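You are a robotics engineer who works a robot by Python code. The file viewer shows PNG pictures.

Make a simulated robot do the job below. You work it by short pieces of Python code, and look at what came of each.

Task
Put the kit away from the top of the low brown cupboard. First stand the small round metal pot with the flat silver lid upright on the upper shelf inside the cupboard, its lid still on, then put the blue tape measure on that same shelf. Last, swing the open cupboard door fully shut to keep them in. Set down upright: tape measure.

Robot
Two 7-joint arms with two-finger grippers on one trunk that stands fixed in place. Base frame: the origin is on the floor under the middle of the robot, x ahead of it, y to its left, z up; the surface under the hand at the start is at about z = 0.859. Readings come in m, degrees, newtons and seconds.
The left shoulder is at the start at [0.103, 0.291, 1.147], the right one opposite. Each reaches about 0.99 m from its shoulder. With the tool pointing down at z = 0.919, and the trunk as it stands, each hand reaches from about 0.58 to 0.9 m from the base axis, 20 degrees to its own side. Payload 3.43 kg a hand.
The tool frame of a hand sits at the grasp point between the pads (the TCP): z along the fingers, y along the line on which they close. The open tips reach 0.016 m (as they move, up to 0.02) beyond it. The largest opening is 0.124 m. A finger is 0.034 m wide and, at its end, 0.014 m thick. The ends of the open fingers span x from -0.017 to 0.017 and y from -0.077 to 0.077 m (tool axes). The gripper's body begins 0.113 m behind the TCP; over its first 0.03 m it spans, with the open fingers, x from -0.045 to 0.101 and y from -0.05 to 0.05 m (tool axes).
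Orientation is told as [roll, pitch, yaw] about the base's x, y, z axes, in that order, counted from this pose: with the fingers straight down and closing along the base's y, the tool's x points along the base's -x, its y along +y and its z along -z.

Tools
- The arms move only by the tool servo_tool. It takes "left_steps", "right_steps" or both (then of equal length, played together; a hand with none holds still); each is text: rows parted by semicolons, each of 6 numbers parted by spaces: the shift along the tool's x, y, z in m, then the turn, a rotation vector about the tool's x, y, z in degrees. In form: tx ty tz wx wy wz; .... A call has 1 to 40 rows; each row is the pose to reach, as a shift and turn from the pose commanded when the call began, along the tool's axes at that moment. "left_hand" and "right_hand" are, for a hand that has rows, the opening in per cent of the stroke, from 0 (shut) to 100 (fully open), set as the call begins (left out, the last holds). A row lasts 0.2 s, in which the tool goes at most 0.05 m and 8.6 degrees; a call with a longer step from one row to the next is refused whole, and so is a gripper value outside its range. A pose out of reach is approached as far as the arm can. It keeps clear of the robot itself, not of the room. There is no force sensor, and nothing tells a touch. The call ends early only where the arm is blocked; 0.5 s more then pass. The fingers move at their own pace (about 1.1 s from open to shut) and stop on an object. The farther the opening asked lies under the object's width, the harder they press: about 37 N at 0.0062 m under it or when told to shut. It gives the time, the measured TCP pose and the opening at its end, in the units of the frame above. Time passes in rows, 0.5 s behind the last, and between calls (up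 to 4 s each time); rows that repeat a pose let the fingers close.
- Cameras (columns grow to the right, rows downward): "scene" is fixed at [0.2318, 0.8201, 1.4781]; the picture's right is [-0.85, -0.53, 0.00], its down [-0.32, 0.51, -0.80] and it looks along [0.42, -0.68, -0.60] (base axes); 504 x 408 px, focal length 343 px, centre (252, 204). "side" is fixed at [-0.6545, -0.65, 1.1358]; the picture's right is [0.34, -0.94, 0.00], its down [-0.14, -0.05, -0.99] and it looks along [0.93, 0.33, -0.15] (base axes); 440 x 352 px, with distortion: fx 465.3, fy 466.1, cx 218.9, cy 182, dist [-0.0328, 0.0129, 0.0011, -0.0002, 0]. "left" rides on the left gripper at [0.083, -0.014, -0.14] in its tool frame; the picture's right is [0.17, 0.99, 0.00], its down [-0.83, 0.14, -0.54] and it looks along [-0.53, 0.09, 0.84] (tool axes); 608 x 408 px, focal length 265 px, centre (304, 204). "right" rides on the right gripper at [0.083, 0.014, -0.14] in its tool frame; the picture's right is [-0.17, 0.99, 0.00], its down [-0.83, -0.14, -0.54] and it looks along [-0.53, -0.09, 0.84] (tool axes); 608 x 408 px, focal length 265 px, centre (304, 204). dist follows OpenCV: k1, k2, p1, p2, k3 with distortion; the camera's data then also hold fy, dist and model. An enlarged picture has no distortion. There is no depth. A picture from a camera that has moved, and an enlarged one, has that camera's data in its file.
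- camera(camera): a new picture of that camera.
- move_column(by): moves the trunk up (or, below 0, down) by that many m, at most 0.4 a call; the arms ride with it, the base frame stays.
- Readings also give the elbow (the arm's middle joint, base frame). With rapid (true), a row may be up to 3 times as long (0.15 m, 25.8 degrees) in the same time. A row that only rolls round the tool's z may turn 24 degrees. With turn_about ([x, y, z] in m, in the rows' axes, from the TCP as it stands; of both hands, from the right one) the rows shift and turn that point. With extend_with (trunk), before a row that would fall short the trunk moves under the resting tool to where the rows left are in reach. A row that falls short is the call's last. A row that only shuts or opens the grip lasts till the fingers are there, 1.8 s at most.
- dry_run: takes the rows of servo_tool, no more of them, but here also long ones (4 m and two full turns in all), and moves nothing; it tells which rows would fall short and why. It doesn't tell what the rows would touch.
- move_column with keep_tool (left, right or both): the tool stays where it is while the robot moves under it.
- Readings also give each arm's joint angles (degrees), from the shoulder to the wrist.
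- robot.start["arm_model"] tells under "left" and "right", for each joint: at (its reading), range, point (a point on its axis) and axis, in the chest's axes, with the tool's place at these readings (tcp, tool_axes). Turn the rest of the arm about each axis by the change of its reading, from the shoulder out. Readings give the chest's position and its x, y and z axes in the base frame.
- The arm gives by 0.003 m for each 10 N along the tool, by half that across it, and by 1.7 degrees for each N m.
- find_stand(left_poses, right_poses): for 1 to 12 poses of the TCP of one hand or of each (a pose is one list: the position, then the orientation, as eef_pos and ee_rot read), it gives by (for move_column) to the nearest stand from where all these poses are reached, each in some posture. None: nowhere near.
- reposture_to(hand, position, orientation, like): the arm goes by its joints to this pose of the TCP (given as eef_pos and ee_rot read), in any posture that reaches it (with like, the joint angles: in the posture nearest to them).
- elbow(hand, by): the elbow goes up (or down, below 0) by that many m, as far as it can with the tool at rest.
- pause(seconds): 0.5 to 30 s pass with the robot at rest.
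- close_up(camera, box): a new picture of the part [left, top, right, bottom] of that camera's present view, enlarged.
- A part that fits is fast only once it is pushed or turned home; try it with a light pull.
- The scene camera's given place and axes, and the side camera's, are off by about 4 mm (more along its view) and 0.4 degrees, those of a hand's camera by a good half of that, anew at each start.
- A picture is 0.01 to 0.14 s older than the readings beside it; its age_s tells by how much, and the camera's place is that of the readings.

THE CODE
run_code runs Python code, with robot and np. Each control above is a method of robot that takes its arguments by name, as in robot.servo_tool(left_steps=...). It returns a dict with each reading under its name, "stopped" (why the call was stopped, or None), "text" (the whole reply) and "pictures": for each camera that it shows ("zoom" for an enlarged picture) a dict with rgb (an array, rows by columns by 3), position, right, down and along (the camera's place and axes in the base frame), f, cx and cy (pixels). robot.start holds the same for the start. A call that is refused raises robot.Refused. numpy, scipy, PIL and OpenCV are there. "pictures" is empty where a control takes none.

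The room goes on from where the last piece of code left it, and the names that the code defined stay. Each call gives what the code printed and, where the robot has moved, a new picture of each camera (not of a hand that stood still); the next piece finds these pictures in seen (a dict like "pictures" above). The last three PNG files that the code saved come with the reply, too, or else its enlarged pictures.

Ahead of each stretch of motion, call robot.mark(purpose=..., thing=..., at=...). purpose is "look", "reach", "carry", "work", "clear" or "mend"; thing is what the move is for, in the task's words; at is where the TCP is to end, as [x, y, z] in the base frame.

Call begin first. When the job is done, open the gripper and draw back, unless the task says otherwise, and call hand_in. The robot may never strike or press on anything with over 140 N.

Request:
begin()

```text
The code runs in /workdir/runs/start0.
time_s: 0.0
left_eef_pos: [0.5497, 0.0225, 1.0975]
left_ee_rot: [-0.1, 0.0, 0.0]
left_finger_gap: 0.124
left_joint angles: [168.0, 1.0, -104.9, 81.6, -83.6, 43.8, 167.4]
left_elbow: [0.3936, 0.2676, 1.4006]
right_eef_pos: [0.4782, -0.4788, 1.1202]
right_ee_rot: [0.0, -0.1, 0.0]
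right_finger_gap: 0.1241
right_joint angles: [23.0, 136.2, 26.5, 104.8, -83.5, 45.0, 124.0]
right_elbow: [0.1917, -0.5471, 1.4185]
trunk travel left (down, up): [-0.297, 0.293]
chest position: [0.0866, 0.0, 1.1598]
chest axes: [[0.8116, 0.0, -0.5841], [0.0, 1.0, 0.0], [0.5841, 0.0, 0.8116]]
at 0 s; pictures: scene, right, left, side
```

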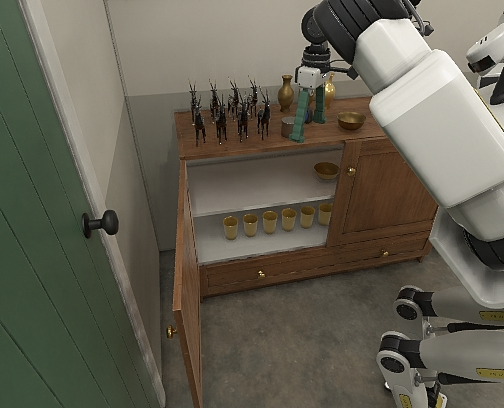

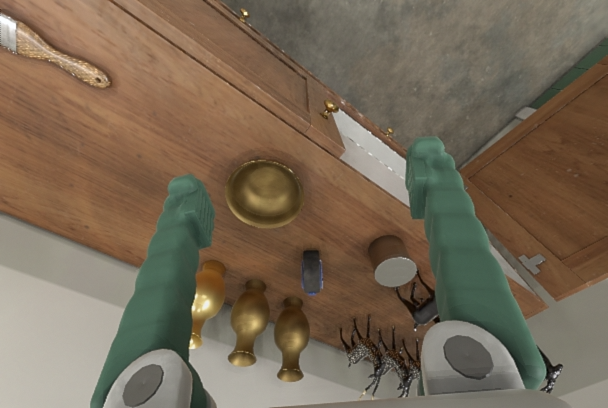

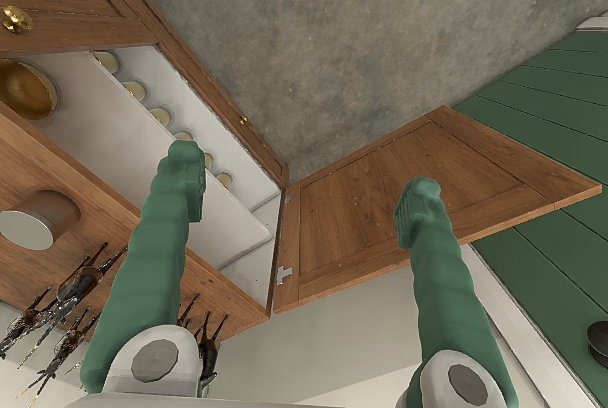

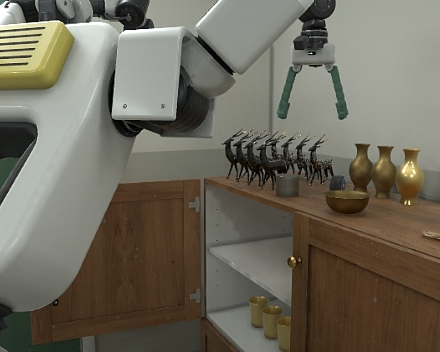

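```python
import pprint
from PIL import Image
s=robot.start
print({k:v for k,v in s.items() if k!='pictures' and k!='text'})
for k,p in s['pictures'].items():
    print(k,{a:b for a,b in p.items() if a!='rgb'})
z1=robot.close_up(camera='scene',box=[160,60,400,300])
z2=robot.close_up(camera='side',box=[200,120,440,312])
z3=robot.close_up(camera='right',box=[250,200,450,340])
```

```text
{'stopped': None, 'time_s': 0.0, 'left_eef_pos': [0.5497, 0.0225, 1.0975], 'left_ee_rot': [-0.1, 0.0, 0.0], 'left_finger_gap': 0.124, 'left_joint angles': [168.0, 1.0, -104.9, 81.6, -83.6, 43.8, 167.4], 'left_elbow': [0.3936, 0.2676, 1.4006], 'right_eef_pos': [0.4782, -0.4788, 1.1202], 'right_ee_rot': [0.0, -0.1, 0.0], 'right_finger_gap': 0.1241, 'right_joint angles': [23.0, 136.2, 26.5, 104.8, -83.5, 45.0, 124.0], 'right_elbow': [0.1917, -0.5471, 1.4185], 'trunk travel left (down, up)': [-0.297, 0.293], 'chest position': [0.0866, 0.0, 1.1598], 'chest axes': [[0.8116, 0.0, -0.5841], [0.0, 1.0, 0.0], [0.5841, 0.0, 0.8116]], 'arm_model': {'left': {'at': [168.03, 0.96, -104.94, 81.61, -83.65, 43.77, 167.41], 'range': [[-66.0, 170.0], [-23.0, 147.0], [-147.0, 147.0], [2.0, 144.0], [-84.0, 84.0], [-115.0, 115.0], [-172.0, 172.0]], 'point': [[0.02, 0.216, 0.0], [0.02, 0.291, 0.0], [0.0439, 0.2929, 0.1129], [0.108, 0.2664, 0.3752], [0.1912, 0.0093, 0.4354], [0.269, 0.0214, 0.42], [0.3012, 0.0214, 0.3754]], 'axis': [[0.0, -1.0, 0.0], [-0.9783, 0.0, 0.2074], [-0.2073, -0.0167, -0.9781], [0.9443, 0.2577, -0.2046], [-0.1679, -0.1574, -0.9732], [-0.1768, 0.976, -0.1274], [-0.5842, 0.0001, 0.8116]], 'slides': [False, False, False, False, False, False, False], 'tcp': [0.4122, 0.0214, 0.2212], 'tool_axes': [[-0.8116, 0.0001, -0.5842], [0.0001, 1.0, 0.0], [0.5842, -0.0001, -0.8116]]}, 'right': {'at': [22.96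, 136.23, 26.55, 104.8, -83.51, 45.01, 123.99], 'range': [[-66.0, 170.0], [-23.0, 147.0], [-147.0, 147.0], [2.0, 144.0], [-84.0, 84.0], [-115.0, 115.0], [-172.0, 172.0]], 'point': [[0.02, -0.2161, 0.0], [0.02, -0.291, 0.0], [-0.0125, -0.3708, 0.0768], [-0.0658, -0.5468, 0.2762], [0.1379, -0.4313, 0.4238], [0.1968, -0.4783, 0.3963], [0.2289, -0.4783, 0.3516]], 'axis': [[0.0, -1.0, 0.0], [-0.9208, 0.0, -0.39], [-0.2816, -0.6917, 0.665], [-0.6529, 0.646, 0.3955], [-0.0927, -0.5864, 0.8047], [0.6731, 0.5586, 0.4846], [0.5843, 0.0, -0.8115]], 'slides': [False, False, False, False, False, False, False], 'tcp': [0.3399, -0.4784, 0.1974], 'tool_axes': [[-0.8115, 0.0006, -0.5843], [0.0005, 1.0, 0.0003], [0.5843, 0.0, -0.8115]]}}}
scene {'position': array([0.2318, 0.8201, 1.4781]), 'right': array([-0.8485, -0.5292,  0.    ]), 'down': array([-0.3178,  0.5096, -0.7996]), 'along': array([ 0.4232, -0.6784, -0.6006]), 'f': 343.0, 'cx': 252.0, 'cy': 204.0, 'age_s': 0.041}
right {'position': array([ 0.3946, -0.4648,  1.2588]), 'right': array([0.1648, 0.9864, 0.0014]), 'down': array([ 0.8297, -0.1394,  0.5405]), 'along': array([ 0.5333, -0.0879, -0.8414]), 'f': 264.6, 'cx': 304.0, 'cy': 204.0, 'age_s': 0.028}
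left {'position': array([0.4671, 0.0078, 1.2376]), 'right': array([-1.651e-01,  9.863e-01, -4.000e-04]), 'down': array([0.8311, 0.1394, 0.5383]), 'along': array([ 0.531 ,  0.0885, -0.8427]), 'f': 264.6, 'cx': 304.0, 'cy': 204.0, 'age_s': 0.019}
side {'position': array([-0.6545, -0.65  ,  1.1358]), 'right': array([ 0.3359, -0.9419,  0.    ]), 'down': array([-0.1435, -0.0512, -0.9883]), 'along': array([ 0.9309,  0.332 , -0.1523]), 'f': 465.3, 'cx': 218.9, 'cy': 182.0, 'fy': 466.1, 'dist': array([-0.0328,  0.0129,  0.0011, -0.0002,  0.    ]), 'model': 'radial', 'age_s': 0.029}
at 0 s; pictures: 002_zoom.png, 003_zoom.png, 004_zoom.png
```

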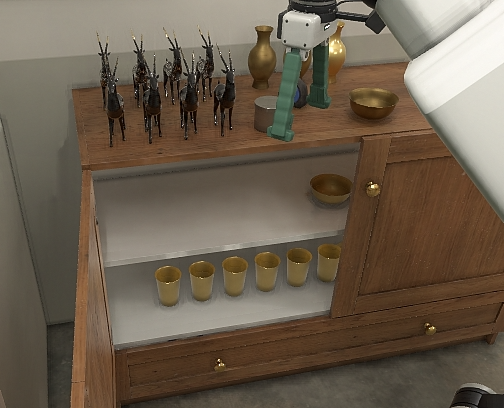

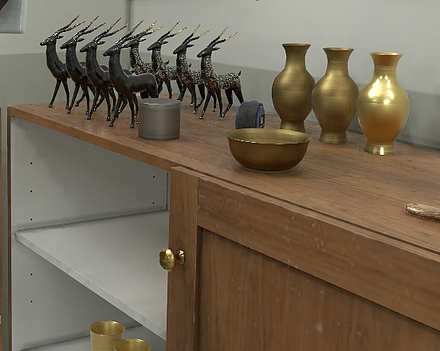

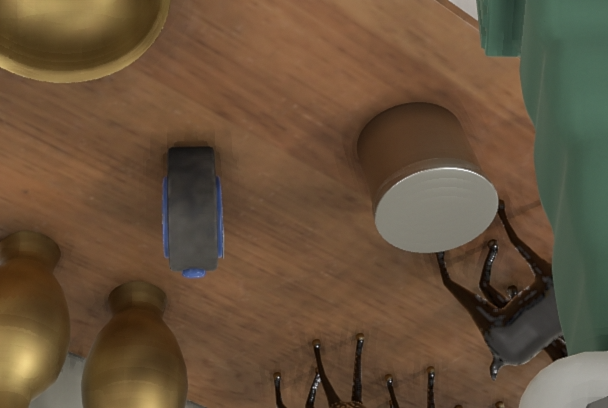

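```python
import cv2
from scipy.spatial.transform import Rotation as Rot
np.set_printoptions(precision=4,suppress=True)
def ray(p,u,v):
    fx=p['f'];fy=p.get('fy',fx)
    x=(u-p['cx'])/fx;y=(v-p['cy'])/fy
    if p.get('dist') is not None:
        K=np.array([[fx,0,p['cx']],[0,fy,p['cy']],[0,0,1.]])
        x,y=cv2.undistortPoints(np.array([[[u,v]]],float),K,np.array(p['dist']))[0,0]
    d=np.array(p['along'])+x*np.array(p['right'])+y*np.array(p['down'])
    return np.array(p['position']),d/np.linalg.norm(d)
def onz(p,u,v,z):
    o,d=ray(p,u,v);return o+d*(z-o[2])/d[2]
def onplane(p,u,v,p0,n):
    o,d=ray(p,u,v);return o+d*(np.dot(np.array(p0)-o,n))/np.dot(d,n)
def tri(*obs):
    A=np.zeros((3,3));b=np.zeros(3);R=[ray(*o) for o in obs]
    for o,d in R:
        M=np.eye(3)-np.outer(d,d);A+=M;b+=M@o
    x=np.linalg.solve(A,b)
    return x,[round(float(np.linalg.norm(np.cross(x-o,d))),4) for o,d in R]
def proj(p,X):
    r=np.array(X)-p['position'];z=r@p['along']
    x=r@p['right']/z;y=r@p['down']/z
    if p.get('dist') is not None:
        k1,k2,p1,p2,k3=p['dist'];r2=x*x+y*y;k=1+k1*r2+k2*r2**2+k3*r2**3
        x,y=x*k+2*p1*x*y+p2*(r2+2*x*x),y*k+p1*(r2+2*y*y)+2*p2*x*y
    return np.array([p['cx']+p['f']*x,p['cy']+p.get('fy',p['f'])*y])
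def zoom(c,box):
    return robot.close_up(camera=c,box=box)['pictures']['zoom']
P0=robot.start['pictures']
zr=z3['pictures']['zoom'];zs=z2['pictures']['zoom'];zc=z1['pictures']['zoom']
zl=zoom('left',[0,170,120,270])
zs2=zoom('side',[270,160,360,215])
zc2=zoom('scene',[265,90,345,155])
print({a:b for a,b in zl.items() if a!='rgb'})
```

```text
{'position': array([0.4671, 0.0078, 1.2376]), 'right': array([-0.1651,  0.9863, -0.0004]), 'down': array([0.8311, 0.1394, 0.5383]), 'along': array([ 0.531 ,  0.0885, -0.8427]), 'f': 1079.4, 'cx': 1240.3, 'cy': 138.7, 'age_s': 0.019}
at 0 s; pictures: 005_zoom.png, 006_zoom.png, 007_zoom.png
```

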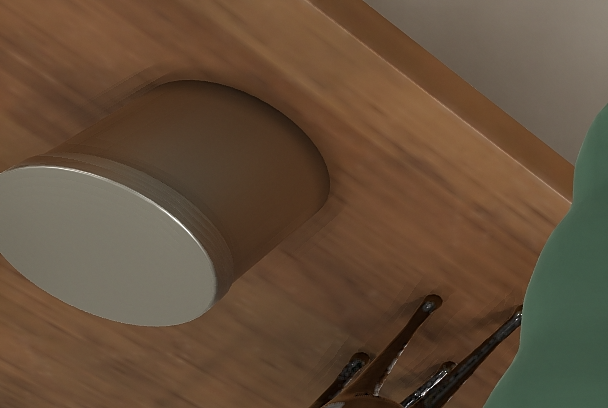

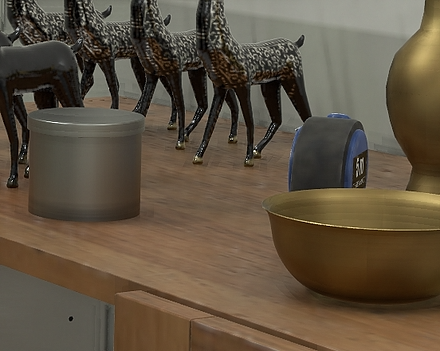

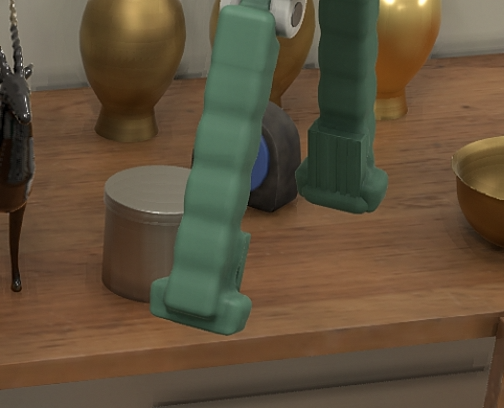

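```python
lid,e=tri((zr,436,210),(zl,106,246),(zs2,86,116));print(lid,e)
print(tri((zr,436,210),(zl,106,246)))
def circ(p,pts,z):
    P=np.array([onz(p,u,v,z)[:2] for u,v in pts])
    A=np.c_[2*P,np.ones(len(P))];c=np.linalg.lstsq(A,(P**2).sum(1),rcond=None)[0]
    return c[:2],np.sqrt(c[2]+c[:2]@c[:2])
print(circ(zr,[(374,218),(380,196),(402,175),(444,167),(480,176),(498,199),(486,232),(440,252),(400,248)],lid[2]))
print(circ(zl,[(0,174),(35,166),(100,181),(170,219),(210,266),(212,303),(160,326),(80,310),(10,266)],lid[2]))
for z in (0.85,0.855,0.86,0.865):
  print(z,circ(zl,[(152,90),(191,80),(245,92),(300,127),(327,167),(327,201)],z),circ(zr,[(358,145),(368,120),(395,105),(420,101),(448,109),(463,125)],z))
# cupboard top front-left corner
print('corner',tri((zc,81,166),(zs,8,106),(P0['left'],270,316)))
print('shelf front-left',tri((zc,103,263),(zs,16,232),(P0['left'],271,235)))
for nm,p,pts in [('left',zl,[(313,2),(420,92),(565,200)]),('scene',zc,[(81,166),(200,153),(358,137),(430,130)]),('side',zs,[(8,106),(160,157),(440,244)])]:
    print(nm,[onz(p,u,v,0.859) for u,v in pts])
zl2=zoom('left',[190,170,340,330])
zs3=zoom('side',[170,165,320,285])
zc3=zoom('scene',[165,140,365,290])
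```

```text
[ 0.7767 -0.3636  0.9294] [0.0035, 0.0042, 0.0069]
(array([ 0.7779, -0.3616,  0.925 ]), [0.0008, 0.0008])
(array([ 0.773 , -0.3635]), np.float64(0.03776336169136068))
(array([ 0.7777, -0.3606]), np.float64(0.03690324061872944))
0.85 (array([ 0.7913, -0.3768]), np.float64(0.03726067757334825)) (array([ 0.7895, -0.3581]), np.float64(0.03707969857103086))
0.855 (array([ 0.7871, -0.3718]), np.float64(0.036780018677917185)) (array([ 0.7846, -0.3594]), np.float64(0.036626179752890106))
0.86 (array([ 0.7829, -0.3668]), np.float64(0.03629935978248905)) (array([ 0.7798, -0.3607]), np.float64(0.036172660934754026))
0.865 (array([ 0.7787, -0.3619]), np.float64(0.03581870088708564)) (array([ 0.775, -0.362]), np.float64(0.03571914211659793))
corner (array([1.0382, 0.0204, 0.8618]), [0.0046, 0.0107, 0.0104])
shelf front-left (array([ 1.0279, -0.0028,  0.5837]), [0.0092, 0.0095, 0.0135])
left [array([ 0.7031, -0.3151,  0.859 ]), array([ 0.7385, -0.2839,  0.859 ]), array([ 0.7849, -0.235 ,  0.859 ])]
scene [array([1.0434, 0.0216, 0.859 ]), array([ 0.8573, -0.1641,  0.859 ]), array([ 0.5852, -0.4269,  0.859 ]), array([ 0.4518, -0.5538,  0.859 ])]
side [array([1.1199, 0.0474, 0.859 ]), array([ 0.6698, -0.392 ,  0.859 ]), array([ 0.3157, -0.766 ,  0.859 ])]
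at 0 s; pictures: 008_zoom.png, 009_zoom.png, 010_zoom.png
```

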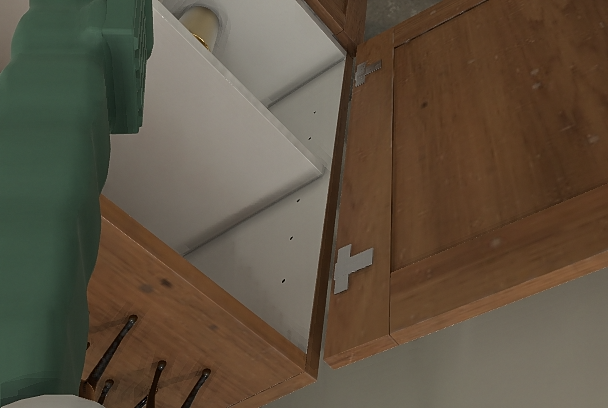

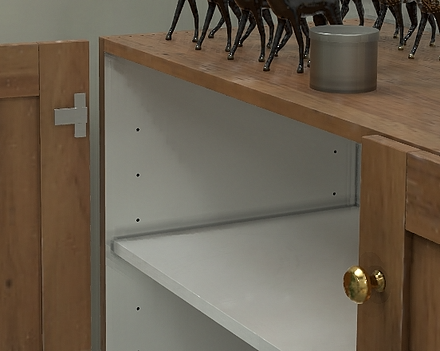

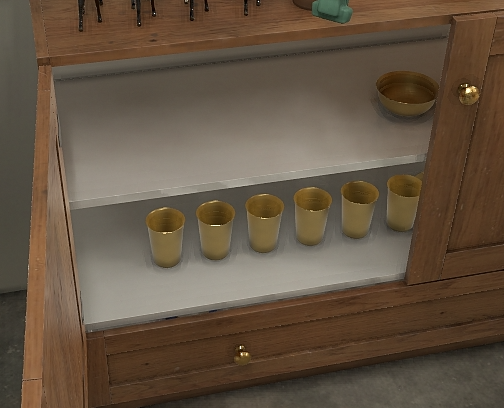

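```python
zl3=zoom('left',[410,80,608,260])
zc4=zoom('scene',[120,250,260,408])
zs4=zoom('side',[20,170,220,350])
```

```text
at 0 s; pictures: 011_zoom.png, 012_zoom.png, 013_zoom.png
```

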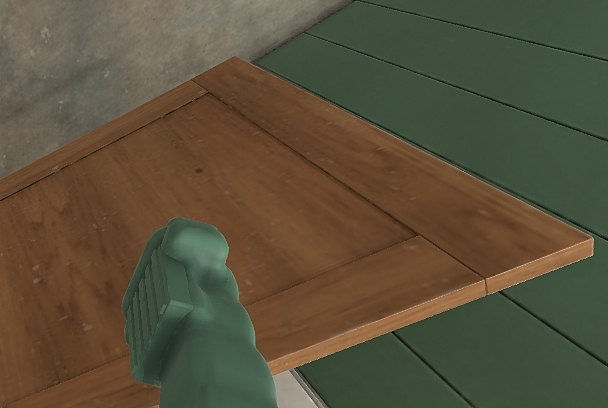

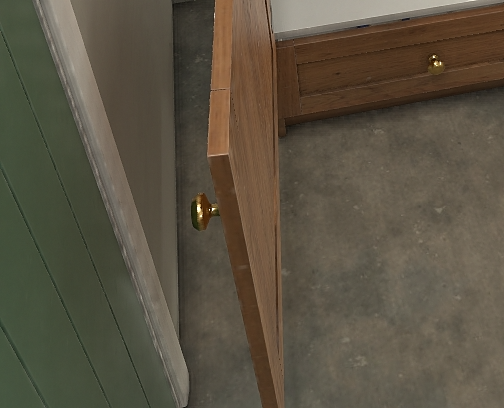

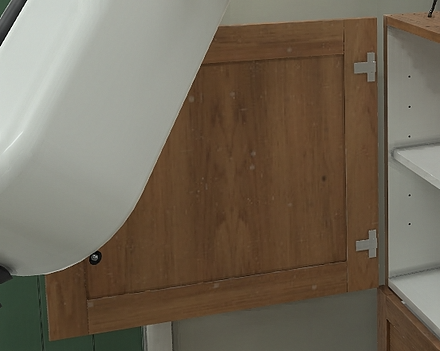

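```python
zr2=zoom('right',[280,235,370,305])
zr3=zoom('right',[290,80,430,200])
zl4=zoom('left',[0,0,200,135])
```

```text
at 0 s; pictures: 014_zoom.png, 015_zoom.png, 016_zoom.png
```

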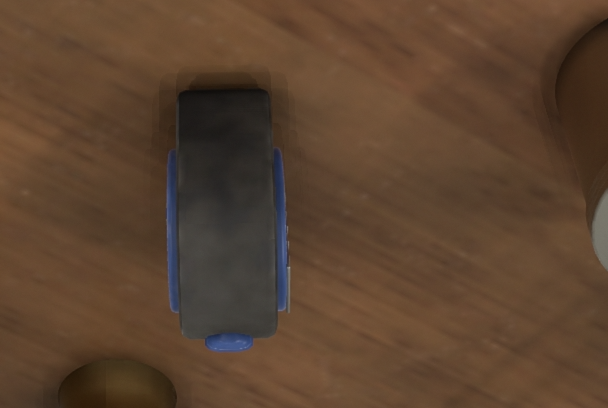

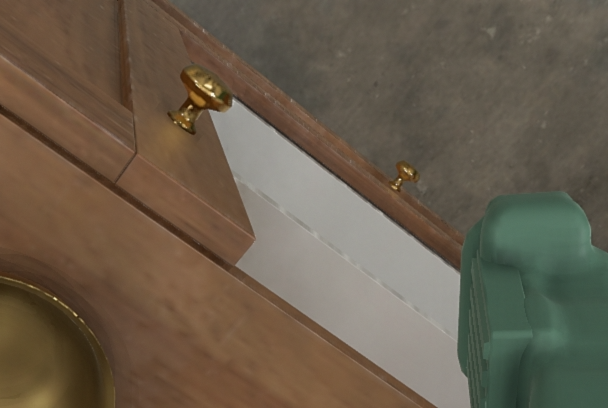

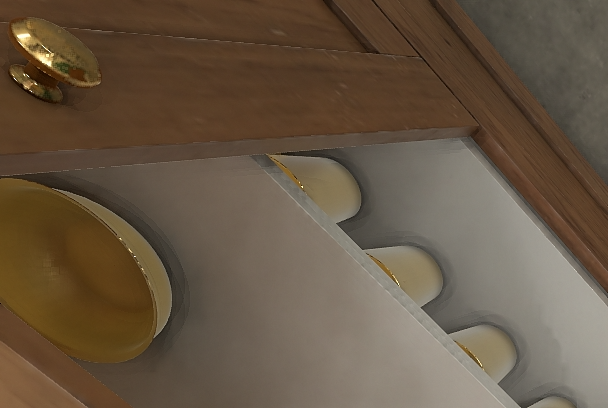

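```python
from scipy.optimize import least_squares
L0=P0['left'];R0=P0['right']
obs={
'lid':[('r',zr,436,210),('l',zl,106,246),('s',zs2,86,116),('c',zc2,156,189)],
'rknob':[('r',zr3,206,88),('l',zl4,57,50),('s',zs3,357,285),('c',zc3,469,95)],
'rdoorTop':[('r',zr3,255,239),('s',zs3,362,137),('c',zc3,453,17)],
'dknob':[('r',zr3,406,171),('c',zc3,242,354),('l',L0,244.5,119.5)],
'doorFreeTop':[('l',zl3,593,238),('c',zc4,229,153)],
'doorSeam':[('l',zl3,486,279),('c',zc4,229,89)],
'doorFreeBot':[('l',zl3,237,56),('s',zs4,50,341)],
'doorHingeTop':[('l',zl2,324,360),('s',zs3,88,42),('c',zc3,51,66)],
'corner':[('l',zl2,316,378),('s',zs3,100,37),('c',zc3,38,58)],
'shelf':[('l',zl2,323,172),('s',zs3,114,241),('c',zc3,70,203)],
'rdoorBot':[('l',zl4,478,125),('c',zc3,407,286)],
'h1':[('l',zl2,372,262),('s',zs3,55,109)],
'h2':[('l',zl2,372,248),('s',zs3,55,125)],
'hole1':[('l',zl2,283,281),('s',zs3,138,130)],
'hole3':[('l',zl2,298,200),('s',zs3,138,220)],
}
def adj(p,c):
    q=dict(p);Rm=Rot.from_rotvec(c[3:]).as_matrix()
    q['position']=p['position']+c[:3]
    for k in('right','down','along'):q[k]=Rm@p[k]
    return q
names=list(obs);cams='rlsc'
X0=np.array([tri(*[o[1:] for o in obs[n]])[0] for n in names])
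sig={'r':(.0015,.0025),'l':(.0015,.0025),'s':(.003,.005),'c':(.003,.005)}
def res(v):
    C=v[:24].reshape(4,6);X=v[24:].reshape(-1,3);r=[]
    for i,c in enumerate(cams): r+=list(C[i,:3]/sig[c][0])+list(C[i,3:]/sig[c][1])
    for n,x in zip(names,X):
        for c,p,u,w in obs[n]:
            r+=list((proj(adj(p,C[cams.index(c)]),x)-[u,w])/(1.2))
    return np.array(r)
so=least_squares(res,np.r_[np.zeros(24),X0.ravel()],loss='soft_l1')
CC=dict(zip(cams,so.x[:24].reshape(4,6)));PT=dict(zip(names,so.x[24:].reshape(-1,3)))
print(CC)
for n in names: print(n,PT[n],[np.round(proj(adj(p,CC[c]),PT[n])-[u,w],1) for c,p,u,w in obs[n]])
```

```text
{'r': array([-0.0002, -0.0001,  0.0006,  0.    , -0.001 , -0.0005]), 'l': array([ 0.0005, -0.    , -0.0006,  0.0013, -0.0001, -0.0007]), 's': array([ 0.001 ,  0.0001, -0.0006, -0.0014,  0.0052,  0.0041]), 'c': array([-0.0028,  0.0003,  0.0004, -0.0023,  0.005 , -0.0043])}
lid [ 0.7788 -0.3615  0.9246] [array([0.1, 0.2]), array([-0.2,  0.1]), array([-0.5,  1.7]), array([-0. , -0.4])]
rknob [ 0.5167 -0.4322  0.7339] [array([-0.3, -1.1]), array([0.4, 0.1]), array([ 0.7, -0.9]), array([-0.9, -0.6])]
rdoorTop [ 0.5592 -0.4248  0.8599] [array([0.1, 0.4]), array([ 0.1, -0.2]), array([1.7, 3.3])]
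dknob [ 0.7793 -0.1726  0.1925] [array([0.1, 0.6]), array([1.2, 0.5]), array([0.4, 0.1])]
doorFreeTop [0.5903 0.5163 0.8602] [array([ 0. , -0.1]), array([-0.1, -0. ])]
doorSeam [0.6347 0.465  0.8596] [array([-0. ,  0.3]), array([0.3, 0.2])]
doorFreeBot [0.5877 0.5177 0.2871] [array([-0.1,  0. ]), array([-0.1, -0. ])]
doorHingeTop [0.9997 0.0252 0.8616] [array([ 0.1, -0.9]), array([ 0.2, -0.7]), array([-0.7, -0.4])]
corner [1.0267 0.0203 0.8632] [array([-0.5,  0.4]), array([-0.8,  0.4]), array([0.1, 0.2])]
shelf [ 1.0213 -0.0016  0.5831] [array([-0.2, -0. ]), array([-0.3,  0.1]), array([-0.1, -0.2])]
rdoorBot [ 0.5584 -0.4341  0.2751] [array([-0. , -0.1]), array([-0.2, -0. ])]
h1 [0.9654 0.0598 0.7739] [array([-0.2,  0.1]), array([-0.3,  0.1])]
h2 [0.9683 0.06   0.7521] [array([ 0.4, -0.2]), array([ 0.6, -0.2])]
hole1 [ 1.0521 -0.0263  0.7343] [array([ 0.2, -0.2]), array([ 0.3, -0.2])]
hole3 [ 1.05   -0.0268  0.6078] [array([ 0.2, -0.1]), array([ 0.2, -0.1])]
at 0 s; pictures: none, as the robot has not moved
```

```python
A=lambda c,p:adj(p,CC[c])
ZT=0.862
E=[onz(A('l',zl),u,v,ZT) for u,v in [(313,2),(420,92),(565,200)]]+[onz(A('l',zl2),u,v,ZT) for u,v in [(103,196),(316,376)]]+[onz(A('r',zr3),u,v,ZT) for u,v in [(0,110),(228,272),(420,404)]]
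E=np.array(E);print(E)
m=E.mean(0);U=np.linalg.svd((E-m)[:,:2])[2][0];U=U*np.sign(U[0]);U=np.r_[U,0];N=np.array([U[1],-U[0],0]);print(U,N,np.degrees(np.arctan2(N[1],N[0])))
O=m+U*((PT['corner']-m)@U);O[2]=0
cf=lambda X:np.array([(np.array(X)-O)@U,(np.array(X)-O)@N,X[2]])
bf=lambda u,n,z:O+u*U+n*N+np.array([0,0,z])
print('O',O,[round(cf(e)[1],4) for e in E])
for n in names:print(n,cf(PT[n]))
print('lid',circ(A('r',zr),[(374,218),(380,196),(402,175),(444,167),(480,176),(498,199),(486,232),(440,252),(400,248)],0.9246),circ(A('l',zl),[(0,174),(35,166),(100,181),(170,219),(210,266),(212,303),(160,326),(80,310),(10,266)],0.9246))
print('base',circ(A('l',zl),[(152,90),(191,80),(245,92),(300,127),(327,167),(327,201)],ZT),circ(A('r',zr),[(358,145),(368,120),(395,105),(420,101),(448,109),(463,125)],ZT))
print('deer feet',[cf(onz(A('l',zl),u,v,ZT)) for u,v in [(433,301),(360,358),(447,367),(519,312)]])
print('tape rear bottom',[onz(A('r',zr2),u,v,ZT) for u,v in [(180,90),(268,90)]])
print('tape scene bottom',[onz(A('c',zc2),u,v,ZT) for u,v in [(248,204),(272,212),(298,198)]])
print('tape top',tri((A('r',zr2),229,338),(A('s',zs2),340,115)))
print('vases',[onz(A('r',zr),u,v,ZT) for u,v in [(137,297),(32,246)]],[onz(A('c',zc2),u,v,ZT) for u,v in [(126,130),(383,110)]])
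print('bowl on top',tri((A('r',R0),264,194),(A('s',zs),268,137),(A('c',zc),374,98)))
print('bowl in',tri((A('c',zc3),407,86),(A('l',zl4),30,265)))
print('knob open door',onplane(A('c',zc4),203,211,[0,0,0.734],[0,0,1]))
print('shelf edge',[cf(onz(A('c',zc3),u,v,0.583)) for u,v in [(70,203),(250,177),(424,154)]],[cf(onz(A('l',zl4),u,v,0.583)) for u,v in [(252,157),(500,407)]])
print('under top',cf(onplane(A('s',zs3),105,54,O,N)),cf(onplane(A('s',zs3),360,143,O,N)),cf(onplane(A('l',zl),380,12,O,N)))
print('back',cf(onz(A('s',zs3),356,207,0.583)))
```

```text
[[ 0.701  -0.3114  0.862 ]
 [ 0.736  -0.2806  0.862 ]
 [ 0.7821 -0.2323  0.862 ]
 [ 0.8344 -0.1548  0.862 ]
 [ 1.0248  0.0205  0.862 ]
 [ 0.4817 -0.5284  0.862 ]
 [ 0.5726 -0.439   0.862 ]
 [ 0.6626 -0.3478  0.862 ]]
[0.6994 0.7147 0.    ] [ 0.7147 -0.6994  0.    ] -44.37848083924926
O [1.0245 0.0225 0.    ] [np.float64(0.0022), np.float64(0.0058), np.float64(0.0049), np.float64(-0.0119), np.float64(0.0016), np.float64(-0.0027), np.float64(-0.0003), np.float64(0.0003)]
lid [-0.4463  0.0929  0.9246]
rknob [-0.6801 -0.045   0.7339]
rdoorTop [-0.6451 -0.0197  0.8599]
dknob [-0.3109 -0.0388  0.1925]
doorFreeTop [ 0.0492 -0.6558  0.8602]
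doorSeam [ 0.0436 -0.5881  0.8596]
doorFreeBot [ 0.0484 -0.6586  0.2871]
doorHingeTop [-0.0154 -0.0196  0.8616]
corner [-0.      0.0031  0.8632]
shelf [-0.0195  0.0145  0.5831]
rdoorBot [-0.6523 -0.0138  0.2751]
h1 [-0.0147 -0.0684  0.7739]
h2 [-0.0125 -0.0664  0.7521]
hole1 [-0.0155  0.0539  0.7343]
hole3 [-0.0174  0.0527  0.6078]
lid (array([ 0.7799, -0.362 ]), np.float64(0.03845656713188281)) (array([ 0.7818, -0.365 ]), np.float64(0.03733267398954945))
base (array([ 0.7807, -0.3636]), np.float64(0.03600755530512073)) (array([ 0.7791, -0.3612]), np.float64(0.036077727241914374))
deer feet [array([-0.3526,  0.1023,  0.862 ]), array([-0.3529,  0.1626,  0.862 ]), array([-0.3252,  0.1347,  0.862 ]), array([-0.3256,  0.0765,  0.862 ])]
tape rear bottom [array([ 0.7565, -0.5255,  0.862 ]), array([ 0.7615, -0.4955,  0.862 ])]
tape scene bottom [array([ 0.7748, -0.5058,  0.862 ]), array([ 0.755 , -0.5024,  0.862 ]), array([ 0.7494, -0.5341,  0.862 ])]
tape top (array([ 0.8032, -0.518 ,  0.9306]), [0.0008, 0.0008])
vases [array([ 0.9117, -0.5778,  0.862 ]), array([ 0.8387, -0.6452,  0.862 ])] [array([ 0.9087, -0.5801,  0.862 ]), array([ 0.7613, -0.7211,  0.862 ])]
bowl on top (array([ 0.5883, -0.5592,  0.9085]), [0.0006, 0.0006, 0.0011])
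bowl in (array([ 0.6749, -0.6159,  0.6053]), [0.0036, 0.0036])
knob open door [0.6419 0.516  0.734 ]
shelf edge [array([-0.0196,  0.0141,  0.583 ]), array([-0.3282,  0.0134,  0.583 ]), array([-0.6492,  0.0066,  0.583 ])] [array([-0.6539,  0.012 ,  0.583 ]), array([-0.4345,  0.0175,  0.583 ])]
under top [-0.0257 -0.      0.8447] [-0.6139 -0.      0.8457] [-0.4493  0.      0.8475]
back [-0.0201  0.4119  0.583 ]
at 0 s; pictures: none, as the robot has not moved
```

```python
AM=robot.start['arm_model']
state=robot.start
def chest(st): return np.array(st['chest position']),np.array(st['chest axes']).T
def fk(h,q,ch,full=False):
    m=AM[h];Rm=np.eye(3);t=np.zeros(3);pts=[]
    for i in range(7):
        a=np.array(m['axis'][i]);a/=np.linalg.norm(a);p=np.array(m['point'][i])
        pts.append(Rm@p+t)
        Ri=Rot.from_rotvec(a*np.radians(q[i]-m['at'][i])).as_matrix()
        t=Rm@(p-Ri@p)+t;Rm=Rm@Ri
    c,Cm=ch
    P=Cm@(Rm@np.array(m['tcp'])+t)+c;T=Cm@Rm@np.array(m['tool_axes']).T
    if full:return P,T,np.array([Cm@p+c for p in pts])
    return P,T
CH=chest(state)
for h in('left','right'):print(fk(h,AM[h]['at'],CH,True))
RD=np.diag([-1.,1,-1])
def e2R(e):return Rot.from_euler('xyz',e,degrees=True).as_matrix()@RD
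def R2e(T):return Rot.from_matrix(T@RD.T).as_euler('xyz',degrees=True)
def HP(h,p,roll=0):
    h,p=np.radians([h,p]);z=np.array([np.cos(p)*np.cos(h),np.cos(p)*np.sin(h),-np.sin(p)]);x=np.array([np.sin(p)*np.cos(h),np.sin(p)*np.sin(h),np.cos(p)])
    return np.c_[x,np.cross(z,x),z]@Rot.from_euler('z',roll,degrees=True).as_matrix()
def ik(h,P,T,q0,ch,w=1e-4):
    rg=np.array(AM[h]['range']);q0=np.array(q0,float)
    def r(q):
        p,t=fk(h,q,ch)
        return np.r_[(p-P)*10,Rot.from_matrix(t@T.T).as_rotvec()*3,w*(q-q0)]
    s=least_squares(r,np.clip(q0,rg[:,0]+.6,rg[:,1]-.6),bounds=(rg[:,0]+.5,rg[:,1]-.5),x_scale=50)
    return s.x,np.linalg.norm(s.fun[:6])
def sols(h,P,T,ch,n=25):
    rg=np.array(AM[h]['range']);rs=np.random.RandomState(0);out=[]
    for i in range(n):
        q,e=ik(h,P,T,rs.uniform(rg[:,0],rg[:,1]),ch,1e-5)
        if e<0.01: out.append((q,fk(h,q,ch,True)[2][3]))
    out.sort(key=lambda a:a[1][2])
    for q,el in out[::2]:print('  ',np.round(q),np.round(el,2),np.round(cf(el),2))
POT=np.array([0.7797,-0.3625,ZT])
print('pot');sols('right',POT+[0,0,0.03],HP(-25,30),CH)
print('shelf');sols('right',bf(-0.35,0.12,0.613),HP(-25,30),CH)
print('tape');sols('right',np.array([0.795,-0.516,0.9]),HP(-9.5,38),CH)
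print('shelf2');sols('right',bf(-0.48,0.12,0.62),HP(-25,38),CH)
```

```text
(array([0.5503, 0.0214, 1.0986]), array([[-0.9999,  0.0001,  0.0001],
       [ 0.0001,  1.    , -0.0001],
       [-0.0001, -0.0001, -0.9999]]), array([[0.1028, 0.216 , 1.1481],
       [0.1028, 0.291 , 1.1481],
       [0.1882, 0.2929, 1.2258],
       [0.3934, 0.2664, 1.4012],
       [0.4961, 0.0093, 1.4015],
       [0.5502, 0.0214, 1.3435],
       [0.5503, 0.0214, 1.2885]]))
(array([ 0.4778, -0.4784,  1.1215]), array([[-0.9999,  0.0006,  0.0002],
       [ 0.0006,  1.    ,  0.    ],
       [-0.0002, -0.    , -0.9999]]), array([[ 0.1028, -0.2161,  1.1481],
       [ 0.1028, -0.291 ,  1.1481],
       [ 0.1213, -0.3708,  1.2294],
       [ 0.1945, -0.5468,  1.4224],
       [ 0.4461, -0.4313,  1.4232],
       [ 0.4778, -0.4783,  1.3665],
       [ 0.4777, -0.4783,  1.3115]]))
pot
   [ 67.  -2. -13.  99.  71. -59. 138.] [ 0.33 -0.27  0.84] [-0.69 -0.29  0.84]
   [ 68. -20.   7. 101.  60. -48. 122.] [ 0.33 -0.16  0.86] [-0.62 -0.37  0.86]
   [ 69. -22.  10. 101.  59. -47. 121.] [ 0.33 -0.15  0.87] [-0.61 -0.38  0.87]
   [ 75.  23. -44.  99.  72. -78. 171.] [ 0.35 -0.42  0.88] [-0.79 -0.17  0.88]
   [  77.   37.  -46.  105.   12.  -84. -124.] [ 0.33 -0.5   0.92] [-0.86 -0.13  0.92]
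   [ 79.  38. -42. 104. -20. -84. -97.] [ 0.34 -0.51  0.93] [-0.86 -0.12  0.93]
   [ 80.  38. -42. 104. -30. -84. -88.] [ 0.34 -0.51  0.94] [-0.86 -0.12  0.94]
   [ 84.  37. -43. 102. -48. -83. -71.] [ 0.36 -0.51  0.95] [-0.85 -0.11  0.95]
   [100.  39. -62.  99. -75. -75. -33.] [ 0.39 -0.51  1.03] [-0.82 -0.08  1.03]
   [105.  40. -69.  98. -76. -73. -27.] [ 0.4  -0.51  1.05] [-0.82 -0.07  1.05]
   [-43. 146.  61. 100. -67. -54.   0.] [ 0.44 -0.48  1.2 ] [-0.77 -0.07  1.2 ]
shelf
   [  71.   -5.  -12.   40.   33.  -19. -168.] [ 0.35 -0.25  0.85] [-0.67 -0.29  0.85]
   [  71.   -7.   -9.   40.   32.  -18. -171.] [ 0.35 -0.24  0.85] [-0.66 -0.3   0.85]
   [ 71. -13.  10.  41.  29. -10. 171.] [ 0.35 -0.21  0.86] [-0.64 -0.32  0.86]
   [ 72. -15.  17.  42.  27.  -7. 165.] [ 0.35 -0.2   0.86] [-0.63 -0.33  0.86]
   [  80.   13.  -69.   43.   21.  -45. -109.] [ 0.38 -0.35  0.88] [-0.72 -0.2   0.88]
   [ 77. -22.  46.  44.  17.   0. 141.] [ 0.36 -0.17  0.89] [-0.6  -0.34  0.89]
   [ 84.  15. -79.  44.  15. -48. -96.] [ 0.39 -0.36  0.9 ] [-0.72 -0.19  0.9 ]
   [102. -22. 134.  43. -22.  -3.  69.] [ 0.43 -0.17  0.98] [-0.55 -0.3   0.98]
   [ 103.   11. -123.   43.  -20.  -46.  -32.] [ 0.45 -0.34  0.98] [-0.66 -0.16  0.98]
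   [105. -19. 146.  42. -26.  -6.  58.] [ 0.44 -0.18  0.99] [-0.56 -0.28  0.99]
tape
   [  72.   12.   27.   92.  -47.  -75. -151.] [ 0.34 -0.38  0.86] [-0.77 -0.2   0.86]
   [ 74.  -1.  30.  95.   4. -80. 152.] [ 0.36 -0.3   0.86] [-0.69 -0.25  0.86]
   [ 78.  -4.  30.  94.  27. -79. 128.] [ 0.38 -0.28  0.88] [-0.67 -0.25  0.88]
   [ 83.  -8.  34.  92.  47. -75. 105.] [ 0.4  -0.25  0.91] [-0.63 -0.25  0.91]
   [ 75.  45. -13.  90. -58. -51. -97.] [ 0.3  -0.56  0.96] [-0.92 -0.11  0.96]
   [104. -18.  62.  90.  61. -60.  64.] [ 0.46 -0.2   1.02] [-0.56 -0.25  1.02]
   [ 87.  57. -40.  92. -51. -41. -82.] [ 0.29 -0.6   1.03] [-0.96 -0.08  1.03]
   [100.  62. -60.  92. -46. -36. -75.] [ 0.3  -0.62  1.07] [-0.97 -0.07  1.07]
   [123. -20.  92.  91.  55. -46.  43.] [ 0.48 -0.19  1.13] [-0.54 -0.24  1.13]
   [-19. 135.  19.  95. -14. -22. -37.] [ 0.35 -0.55  1.29] [-0.88 -0.08  1.29]
   [155.   0. 144.  94.  29. -26.   7.] [ 0.45 -0.31  1.31] [-0.64 -0.18  1.31]
shelf2
   [  54.    6.   -9.   74.   26.  -43. -171.] [ 0.25 -0.32  0.79] [-0.79 -0.31  0.79]
   [ 54.  -5.   6.  74.  25. -37. 171.] [ 0.25 -0.26  0.79] [-0.74 -0.35  0.79]
   [ 55.  -9.  14.  74.  25. -35. 164.] [ 0.26 -0.24  0.8 ] [-0.72 -0.37  0.8 ]
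   [  59.   24.  -37.   75.   20.  -52. -135.] [ 0.27 -0.43  0.83] [-0.85 -0.22  0.83]
   [ 63. -22.  38.  75.  19. -29. 141.] [ 0.29 -0.16  0.84] [-0.64 -0.39  0.84]
   [  66.   32.  -53.   75.   12.  -55. -114.] [ 0.29 -0.47  0.87] [-0.87 -0.18  0.87]
   [  67.   32.  -53.   75.   12.  -55. -113.] [ 0.29 -0.48  0.87] [-0.87 -0.17  0.87]
   [ 93.  39. -95.  75. -10. -55. -63.] [ 0.37 -0.51  0.97] [-0.84 -0.1   0.97]
   [ 113.   30. -130.   74.  -23.  -49.  -25.] [ 0.44 -0.46  1.05] [-0.76 -0.08  1.05]
   [117. -20. 146.  75. -14. -25.  61.] [ 0.46 -0.18  1.06] [-0.54 -0.26  1.06]
   [117. -20. 146.  75. -14. -25.  61.] [ 0.46 -0.18  1.06] [-0.54 -0.26  1.06]
at 0 s; pictures: none, as the robot has not moved
```

```python
def rows_from(P0_,T0,poses):
    out=[]
    for P,T in poses:
        out.append(' '.join('%.5f'%v for v in np.r_[T0.T@(P-P0_),Rot.from_matrix(T0.T@T).as_rotvec(degrees=True)]))
    return '; '.join(out)
def cur(h,st=None):
    st=st or state
    return np.array(st[h+'_eef_pos']),e2R(st[h+'_ee_rot'])
p,t=cur('right')
d=robot.dry_run(right_steps=rows_from(p,t,[(POT+[0,0,0.03]-0.12*HP(-30,30)[:,2],HP(-30,30))]))
print(d['text']);print(d.keys())
for h in(-20,-35,-45):
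  print('H',h)
  print('pot');sols('right',POT+[0,0,0.03],HP(h,30),CH,14)
  print('out');sols('right',bf(-0.38,-0.08,0.90),HP(h,30),CH,14)
  print('out low');sols('right',bf(-0.35,-0.07,0.68),HP(h,30),CH,14)
```

```text
right hand would fall short: row 1 (row 1: joint 2, 5 at its end (1 is at the shoulder); short by 0.247 m and 119.0 degrees; another posture of the arm reaches the last pose; with extend_with the robot looks for a place from which the rows are in reach)
dict_keys(['stopped', 'text', 'right hand would fall short', 'pictures'])
H -20
pot
   [ 66.  13. -25. 103.  59. -71. 162.] [ 0.32 -0.37  0.84] [-0.77 -0.23  0.84]
   [ 67.  18. -29. 103.  55. -74. 171.] [ 0.32 -0.4   0.85] [-0.79 -0.21  0.85]
   [  72.   36.  -36.  106.   -4.  -79. -119.] [ 0.32 -0.5   0.9 ] [-0.87 -0.14  0.9 ]
   [ 77.  39. -38. 106. -27. -79. -96.] [ 0.33 -0.52  0.93] [-0.87 -0.12  0.93]
   [ 81.  40. -41. 105. -38. -78. -83.] [ 0.34 -0.52  0.95] [-0.87 -0.11  0.95]
   [104.  45. -70. 102. -61. -69. -43.] [ 0.38 -0.54  1.05] [-0.85 -0.07  1.05]
   [-36. 146.  49. 103. -53. -51.  -5.] [ 0.43 -0.48  1.23] [-0.78 -0.07  1.23]
out
   [  70.    3.  -21.  110.  -83. -112.  -64.] [ 0.34 -0.3   0.85] [-0.71 -0.26  0.85]
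   [  74.   15.  -36.  113.  -57. -106.  -74.] [ 0.36 -0.37  0.87] [-0.75 -0.2   0.87]
   [  76.   18.  -41.  113.  -48. -105.  -77.] [ 0.36 -0.39  0.88] [-0.76 -0.18  0.88]
   [  81.   24.  -52.  114.  -28. -103.  -86.] [ 0.37 -0.42  0.91] [-0.77 -0.15  0.91]
   [  92.   30.  -73.  115.    7. -102. -103.] [ 0.4  -0.46  0.96] [-0.78 -0.11  0.96]
out low
   [ 50.  -9. -30.  82.  55. -34. 171.] [ 0.22 -0.21  0.79] [-0.73 -0.41  0.79]
   [  58.    4.  -52.   80.   64.  -49. -171.] [ 0.27 -0.29  0.8 ] [-0.75 -0.32  0.8 ]
   [  58.    4.  -52.   80.   64.  -49. -171.] [ 0.27 -0.29  0.8 ] [-0.75 -0.32  0.8 ]
   [  96.   22. -102.   87.   -5.  -82.  -64.] [ 0.42 -0.41  0.96] [-0.73 -0.13  0.96]
   [  99.   21. -102.   86.  -24.  -82.  -45.] [ 0.43 -0.4   0.97] [-0.72 -0.13  0.97]
   [ 106.   13. -110.   82.  -57.  -75.   -7.] [ 0.46 -0.35  1.01] [-0.66 -0.14  1.01]
H -35
pot
   [ 72.  -7. -15.  92.  81. -50. 136.] [ 0.35 -0.24  0.86] [-0.66 -0.3   0.86]
   [ 85.  24. -32.  92. -83. -98. -43.] [ 0.39 -0.43  0.93] [-0.77 -0.13  0.93]
   [ 84.  31. -40.  98. -49. -94. -68.] [ 0.37 -0.47  0.94] [-0.81 -0.12  0.94]
   [ 84.  33. -45.  99. -30. -93. -82.] [ 0.37 -0.48  0.94] [-0.82 -0.12  0.94]
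   [ 84.  34. -46. 100. -28. -93. -84.] [ 0.37 -0.48  0.94] [-0.82 -0.12  0.94]
   [  88.   37.  -63.  100.   22.  -93. -118.] [ 0.37 -0.5   0.96] [-0.83 -0.1   0.96]
out
out low
   [ 56. -20. -24.  67.  68. -23. 171.] [ 0.25 -0.15  0.82] [-0.66 -0.43  0.82]
   [  65.   -6.  -54.   63.   80.  -49. -171.] [ 0.31 -0.22  0.83] [-0.68 -0.34  0.83]
   [  65.   -6.  -54.   63.   80.  -49. -171.] [ 0.31 -0.22  0.83] [-0.68 -0.34  0.83]
   [ 90.  15. -89.  77. -15. -93. -56.] [ 0.41 -0.36  0.93] [-0.7  -0.17  0.93]
   [ 90.  13. -86.  75. -36. -92. -39.] [ 0.42 -0.35  0.93] [-0.69 -0.18  0.93]
   [ 94.   6. -87.  66. -72. -88.  -4.] [ 0.43 -0.3   0.95] [-0.65 -0.2   0.95]
H -45
pot
   [ 75. -14.  -9.  84.  83. -37. 137.] [ 0.36 -0.19  0.88] [-0.61 -0.32  0.88]
   [  84.   15.  -25.   84.  -83. -111.  -43.] [ 0.4  -0.38  0.92] [-0.72 -0.16  0.92]
   [  86.   26.  -42.   92.  -45. -103.  -67.] [ 0.39 -0.44  0.94] [-0.77 -0.13  0.94]
   [  86.   27.  -45.   93.  -37. -102.  -72.] [ 0.39 -0.45  0.94] [-0.78 -0.12  0.94]
   [  87.   29.  -49.   94.  -26. -102.  -79.] [ 0.39 -0.46  0.95] [-0.79 -0.12  0.95]
   [  94.   33.  -69.   94.   19. -101. -108.] [ 0.4  -0.48  0.98] [-0.8  -0.1   0.98]
out
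out low
   [  68.  -18.  -39.   48.   82.  -37. -171.] [ 0.31 -0.15  0.86] [-0.62 -0.39  0.86]
   [  82.   -4.  -89.   47.   83.  -85. -145.] [ 0.38 -0.23  0.88] [-0.63 -0.29  0.88]
   [ 88.   9. -83.  69. -16. -98. -55.] [ 0.41 -0.32  0.91] [-0.67 -0.2   0.91]
   [ 88.   7. -79.  66. -36. -98. -38.] [ 0.41 -0.31  0.92] [-0.66 -0.21  0.92]
   [ 91.   1. -76.  55. -71. -95.  -7.] [ 0.42 -0.27  0.93] [-0.63 -0.23  0.93]
at 0 s; pictures: scene, side
```

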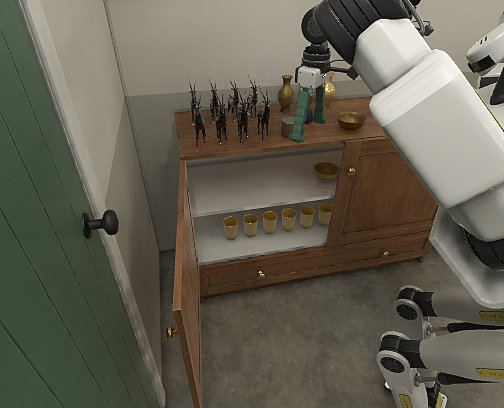

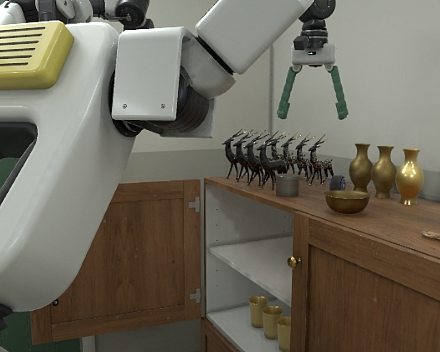

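```python
from scipy.spatial.transform import Slerp
def interp(keys,step=0.03,astep=5):
    out=[]
    for (Pa,Ta),(Pb,Tb) in zip(keys[:-1],keys[1:]):
        rv=Rot.from_matrix(Ta.T@Tb).as_rotvec();n=int(np.ceil(max(np.linalg.norm(Pb-Pa)/step,np.degrees(np.linalg.norm(rv))/astep,1e-6)))
        for i in range(1,n+1): out.append((Pa+(Pb-Pa)*i/n,Ta@Rot.from_rotvec(rv*i/n).as_matrix()))
    return out
def sim(h,q,poses,ch,every=2):
    for i,(P,T) in enumerate(poses):
        q,e=ik(h,P,T,q,ch,2e-4);pts=fk(h,q,ch,True)[2]
        if i%every==0 or i==len(poses)-1 or e>0.02:print(i,np.round(cf(P),3),np.round(q),'e%.3f'%e,'el',np.round(cf(pts[3]),2),'j5',np.round(cf(pts[4]),2),'j6',np.round(cf(pts[5]),2))
    return q
Tp=HP(-10,30);G=POT+[0,0,0.030]
PRE=G-0.11*Tp[:,2]+[0,0,0.01]
print(PRE);sols('right',PRE,Tp,CH,24)
qpre,e=ik('right',PRE,Tp,[80,42,-35,115,-30,-80,-85],CH);print(qpre,e)
q0=np.array(state['right_joint angles'])
for s_ in np.linspace(0,1,11):
    P,T,pts=fk('right',q0+(qpre-q0)*s_,CH,True);print(round(s_,1),np.round(P,3),np.round(cf(P),2),np.round(T[:,2],2),np.round(pts[3],2),np.round(pts[5],2))
Ts=HP(-18,30)
keys=[(PRE,Tp),(G,Tp),(G+[0,0,0.03],Tp),(bf(-0.38,-0.075,0.915),HP(-5,30)),(bf(-0.36,-0.075,0.70),HP(-10,30)),(bf(-0.33,0.11,0.64),Ts),(bf(-0.33,0.11,0.613),Ts)]
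sim('right',qpre,interp(keys),CH)
```

```text
[ 0.6859 -0.346   0.957 ]
   [  57.    5.    8.  128.  -33.  -90. -145.] [ 0.27 -0.33  0.8 ] [-0.78 -0.29  0.8 ]
   [  68.  -14.   32.  126.  -83.  -94. -126.] [ 0.33 -0.21  0.84] [-0.66 -0.33  0.84]
   [ 71.  37. -44. 127.  68. -92. 171.] [ 0.31 -0.51  0.9 ] [-0.88 -0.14  0.9 ]
   [122.  53. -82. 126. -83. -59. -13.] [ 0.36 -0.58  1.13] [-0.89 -0.05  1.13]
   [122.  53. -82. 126. -83. -59. -13.] [ 0.36 -0.58  1.13] [-0.89 -0.05  1.13]
   [122.  53. -82. 126. -83. -59. -13.] [ 0.36 -0.58  1.13] [-0.89 -0.05  1.13]
   [-34. 131.  65. 127. -68. -55.  -8.] [ 0.36 -0.56  1.23] [-0.88 -0.06  1.23]
   [-13. 146.  32. 128. -46. -51.   0.] [ 0.37 -0.49  1.34] [-0.82 -0.11  1.34]
   [-13. 146.  32. 128. -46. -51.   0.] [ 0.37 -0.49  1.34] [-0.82 -0.11  1.34]
[  56.461     6.4639    6.2463  128.1011  -29.465   -89.4067 -146.3242] 0.00011493601251825134
0.0 [ 0.478 -0.479  1.121] [-0.74 -0.04  1.12] [ 0.  0. -1.] [ 0.19 -0.55  1.42] [ 0.48 -0.48  1.37]
0.1 [ 0.509 -0.521  1.084] [-0.75  0.01  1.08] [ 0.2   0.05 -0.98] [ 0.17 -0.61  1.36] [ 0.46 -0.53  1.32]
0.2 [ 0.546 -0.545  1.049] [-0.74  0.06  1.05] [ 0.4   0.09 -0.91] [ 0.15 -0.65  1.29] [ 0.45 -0.57  1.27]
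0.3 [ 0.584 -0.554  1.02 ] [-0.72  0.09  1.02] [ 0.59  0.12 -0.8 ] [ 0.14 -0.67  1.21] [ 0.44 -0.58  1.22]
0.4 [ 0.621 -0.551  1.   ] [-0.69  0.11  1.  ] [ 0.74  0.12 -0.66] [ 0.13 -0.67  1.12] [ 0.44 -0.58  1.16]
0.5 [ 0.653 -0.539  0.988] [-0.66  0.13  0.99] [ 0.86  0.08 -0.51] [ 0.14 -0.66  1.04] [ 0.44 -0.56  1.11]
0.6 [ 0.678 -0.52   0.98 ] [-0.63  0.13  0.98] [ 0.92  0.   -0.39] [ 0.16 -0.62  0.96] [ 0.45 -0.52  1.08]
0.7 [ 0.694 -0.495  0.974] [-0.6   0.13  0.97] [ 0.94 -0.09 -0.33] [ 0.18 -0.57  0.89] [ 0.46 -0.47  1.05]
0.8 [ 0.7   -0.459  0.968] [-0.57  0.11  0.97] [ 0.93 -0.16 -0.33] [ 0.21 -0.5   0.84] [ 0.47 -0.42  1.05]
0.9 [ 0.698 -0.41   0.961] [-0.54  0.07  0.96] [ 0.9  -0.19 -0.39] [ 0.24 -0.42  0.81] [ 0.48 -0.36  1.06]
1.0 [ 0.686 -0.346  0.957] [-0.5   0.02  0.96] [ 0.85 -0.15 -0.5 ] [ 0.27 -0.34  0.8 ] [ 0.48 -0.31  1.08]
0 [-0.487  0.035  0.941] [  57.   13.    2.  123.  -28.  -85. -141.] e0.000 el [-0.81 -0.26  0.81] j5 [-0.67 -0.14  1.01] j6 [-0.61 -0.14  1.06]
2 [-0.46   0.075  0.908] [  60.   23.   -9.  113.  -19.  -76. -136.] e0.000 el [-0.85 -0.21  0.84] j5 [-0.65 -0.11  0.99] j6 [-0.58 -0.1   1.03]
4 [-0.446  0.094  0.907] [  62.   23.  -11.  108.  -18.  -73. -136.] e0.000 el [-0.84 -0.2   0.84] j5 [-0.64 -0.09  0.99] j6 [-0.57 -0.08  1.03]
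6 [-0.437  0.07   0.921] [  63.   22.  -12.  111.  -18.  -77. -136.] e0.000 el [-0.83 -0.21  0.84] j5 [-0.63 -0.11  1.  ] j6 [-0.56 -0.1   1.04]
8 [-0.418  0.022  0.919] [  64.   25.  -21.  116.  -14.  -80. -131.] e0.000 el [-0.84 -0.2   0.85] j5 [-0.61 -0.14  1.  ] j6 [-0.54 -0.15  1.04]
10 [-0.399 -0.027  0.917] [  68.   28.  -33.  119.  -11.  -84. -124.] e0.000 el [-0.84 -0.18  0.87] j5 [-0.6  -0.18  1.  ] j6 [-0.53 -0.19  1.04]
12 [-0.38  -0.075  0.915] [  73.   29.  -44.  121.  -11.  -88. -116.] e0.000 el [-0.83 -0.16  0.88] j5 [-0.58 -0.21  1.01] j6 [-0.51 -0.24  1.04]
14 [-0.375 -0.075  0.861] [  83.   36.  -64.  116.   -7.  -84. -101.] e0.000 el [-0.84 -0.12  0.93] j5 [-0.58 -0.21  0.97] j6 [-0.51 -0.24  0.98]
16 [-0.37  -0.075  0.808] [ 93.  37. -85. 111.   1. -81. -91.] e0.000 el [-0.82 -0.1   0.97] j5 [-0.57 -0.21  0.94] j6 [-0.5  -0.24  0.93]
18 [-0.365 -0.075  0.754] [  98.   33. -100.  104.    8.  -78.  -85.] e0.000 el [-0.79 -0.1   0.99] j5 [-0.56 -0.21  0.89] j6 [-0.49 -0.25  0.88]
20 [-0.36  -0.075  0.7  ] [  98.   29. -108.   96.   14.  -76.  -82.] e0.000 el [-0.77 -0.11  0.98] j5 [-0.55 -0.22  0.84] j6 [-0.48 -0.25  0.82]
22 [-0.351 -0.022  0.683] [  95.   29. -102.   87.   10.  -69.  -81.] e0.000 el [-0.77 -0.11  0.96] j5 [-0.54 -0.18  0.83] j6 [-0.46 -0.2   0.81]
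24 [-0.343  0.031  0.666] [ 94.  27. -98.  76.   6. -62. -80.] e0.000 el [-0.76 -0.12  0.96] j5 [-0.52 -0.14  0.82] j6 [-0.45 -0.15  0.79]
26 [-0.334  0.084  0.649] [ 93.  23. -95.  62.   4. -54. -79.] e0.000 el [-0.74 -0.14  0.95] j5 [-0.5  -0.11  0.81] j6 [-0.43 -0.1   0.77]
28 [-0.33   0.11   0.613] [ 91.  17. -96.  47.   4. -45. -78.] e0.000 el [-0.71 -0.16  0.93] j5 [-0.49 -0.09  0.77] j6 [-0.42 -0.08  0.74]
at 0 s; pictures: none, as the robot has not moved
```

```python
Tp=HP(-6,30);G=POT+[0,0,0.030]
PRE=G-0.10*Tp[:,2]+[0,0,0.01]
def ik_el(h,P,T,q0,ch,elz):
    rg=np.array(AM[h]['range'])
    def r(q):
        p,t,pts=fk(h,q,ch,True)
        return np.r_[(p-P)*10,Rot.from_matrix(t@T.T).as_rotvec()*3,pts[3][2]-elz]
    s=least_squares(r,q0,bounds=(rg[:,0]+.5,rg[:,1]-.5),x_scale=50);return s.x,np.linalg.norm(s.fun)
qpre,e=ik_el('right',PRE,Tp,[70,35,-30,125,-15,-85,-115],CH,0.89);print(qpre,e)
for s_ in np.linspace(0,1,6):
    P,T,pts=fk('right',q0+(qpre-q0)*s_,CH,True);print(round(s_,1),np.round(P,3),np.round(cf(pts[3]),2))
def show(r):
    global state
    state=r
    print({k:v for k,v in r.items() if k not in('pictures','text')})
assert e<0.01
robot.mark(purpose='reach',thing='small round metal pot',at=[float(v) for v in G])
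r=robot.reposture_to(hand='right',position=[float(v) for v in PRE],orientation=[float(v) for v in R2e(Tp)],like=[float(v) for v in qpre])
show(r);print(PRE,R2e(Tp))
```

```text
[  71.8111  -19.7666   42.5593  124.1776  -83.5     -91.0238 -139.5053] 0.028228470402171045
0.0 [ 0.478 -0.479  1.121] [-0.99 -0.2   1.42]
0.2 [ 0.526 -0.558  1.078] [-1.11 -0.16  1.26]
0.4 [ 0.585 -0.588  1.035] [-1.11 -0.15  1.06]
0.6 [ 0.641 -0.571  0.999] [-0.99 -0.17  0.9 ]
0.8 [ 0.683 -0.497  0.966] [-0.81 -0.24  0.82]
1.0 [ 0.693 -0.354  0.952] [-0.62 -0.35  0.86]
Traceback (most recent call last):
  File "code11", line 17, in <module>
    assert e<0.01
           ^^^^^^
AssertionError
at 0 s; pictures: none, as the robot has not moved
```

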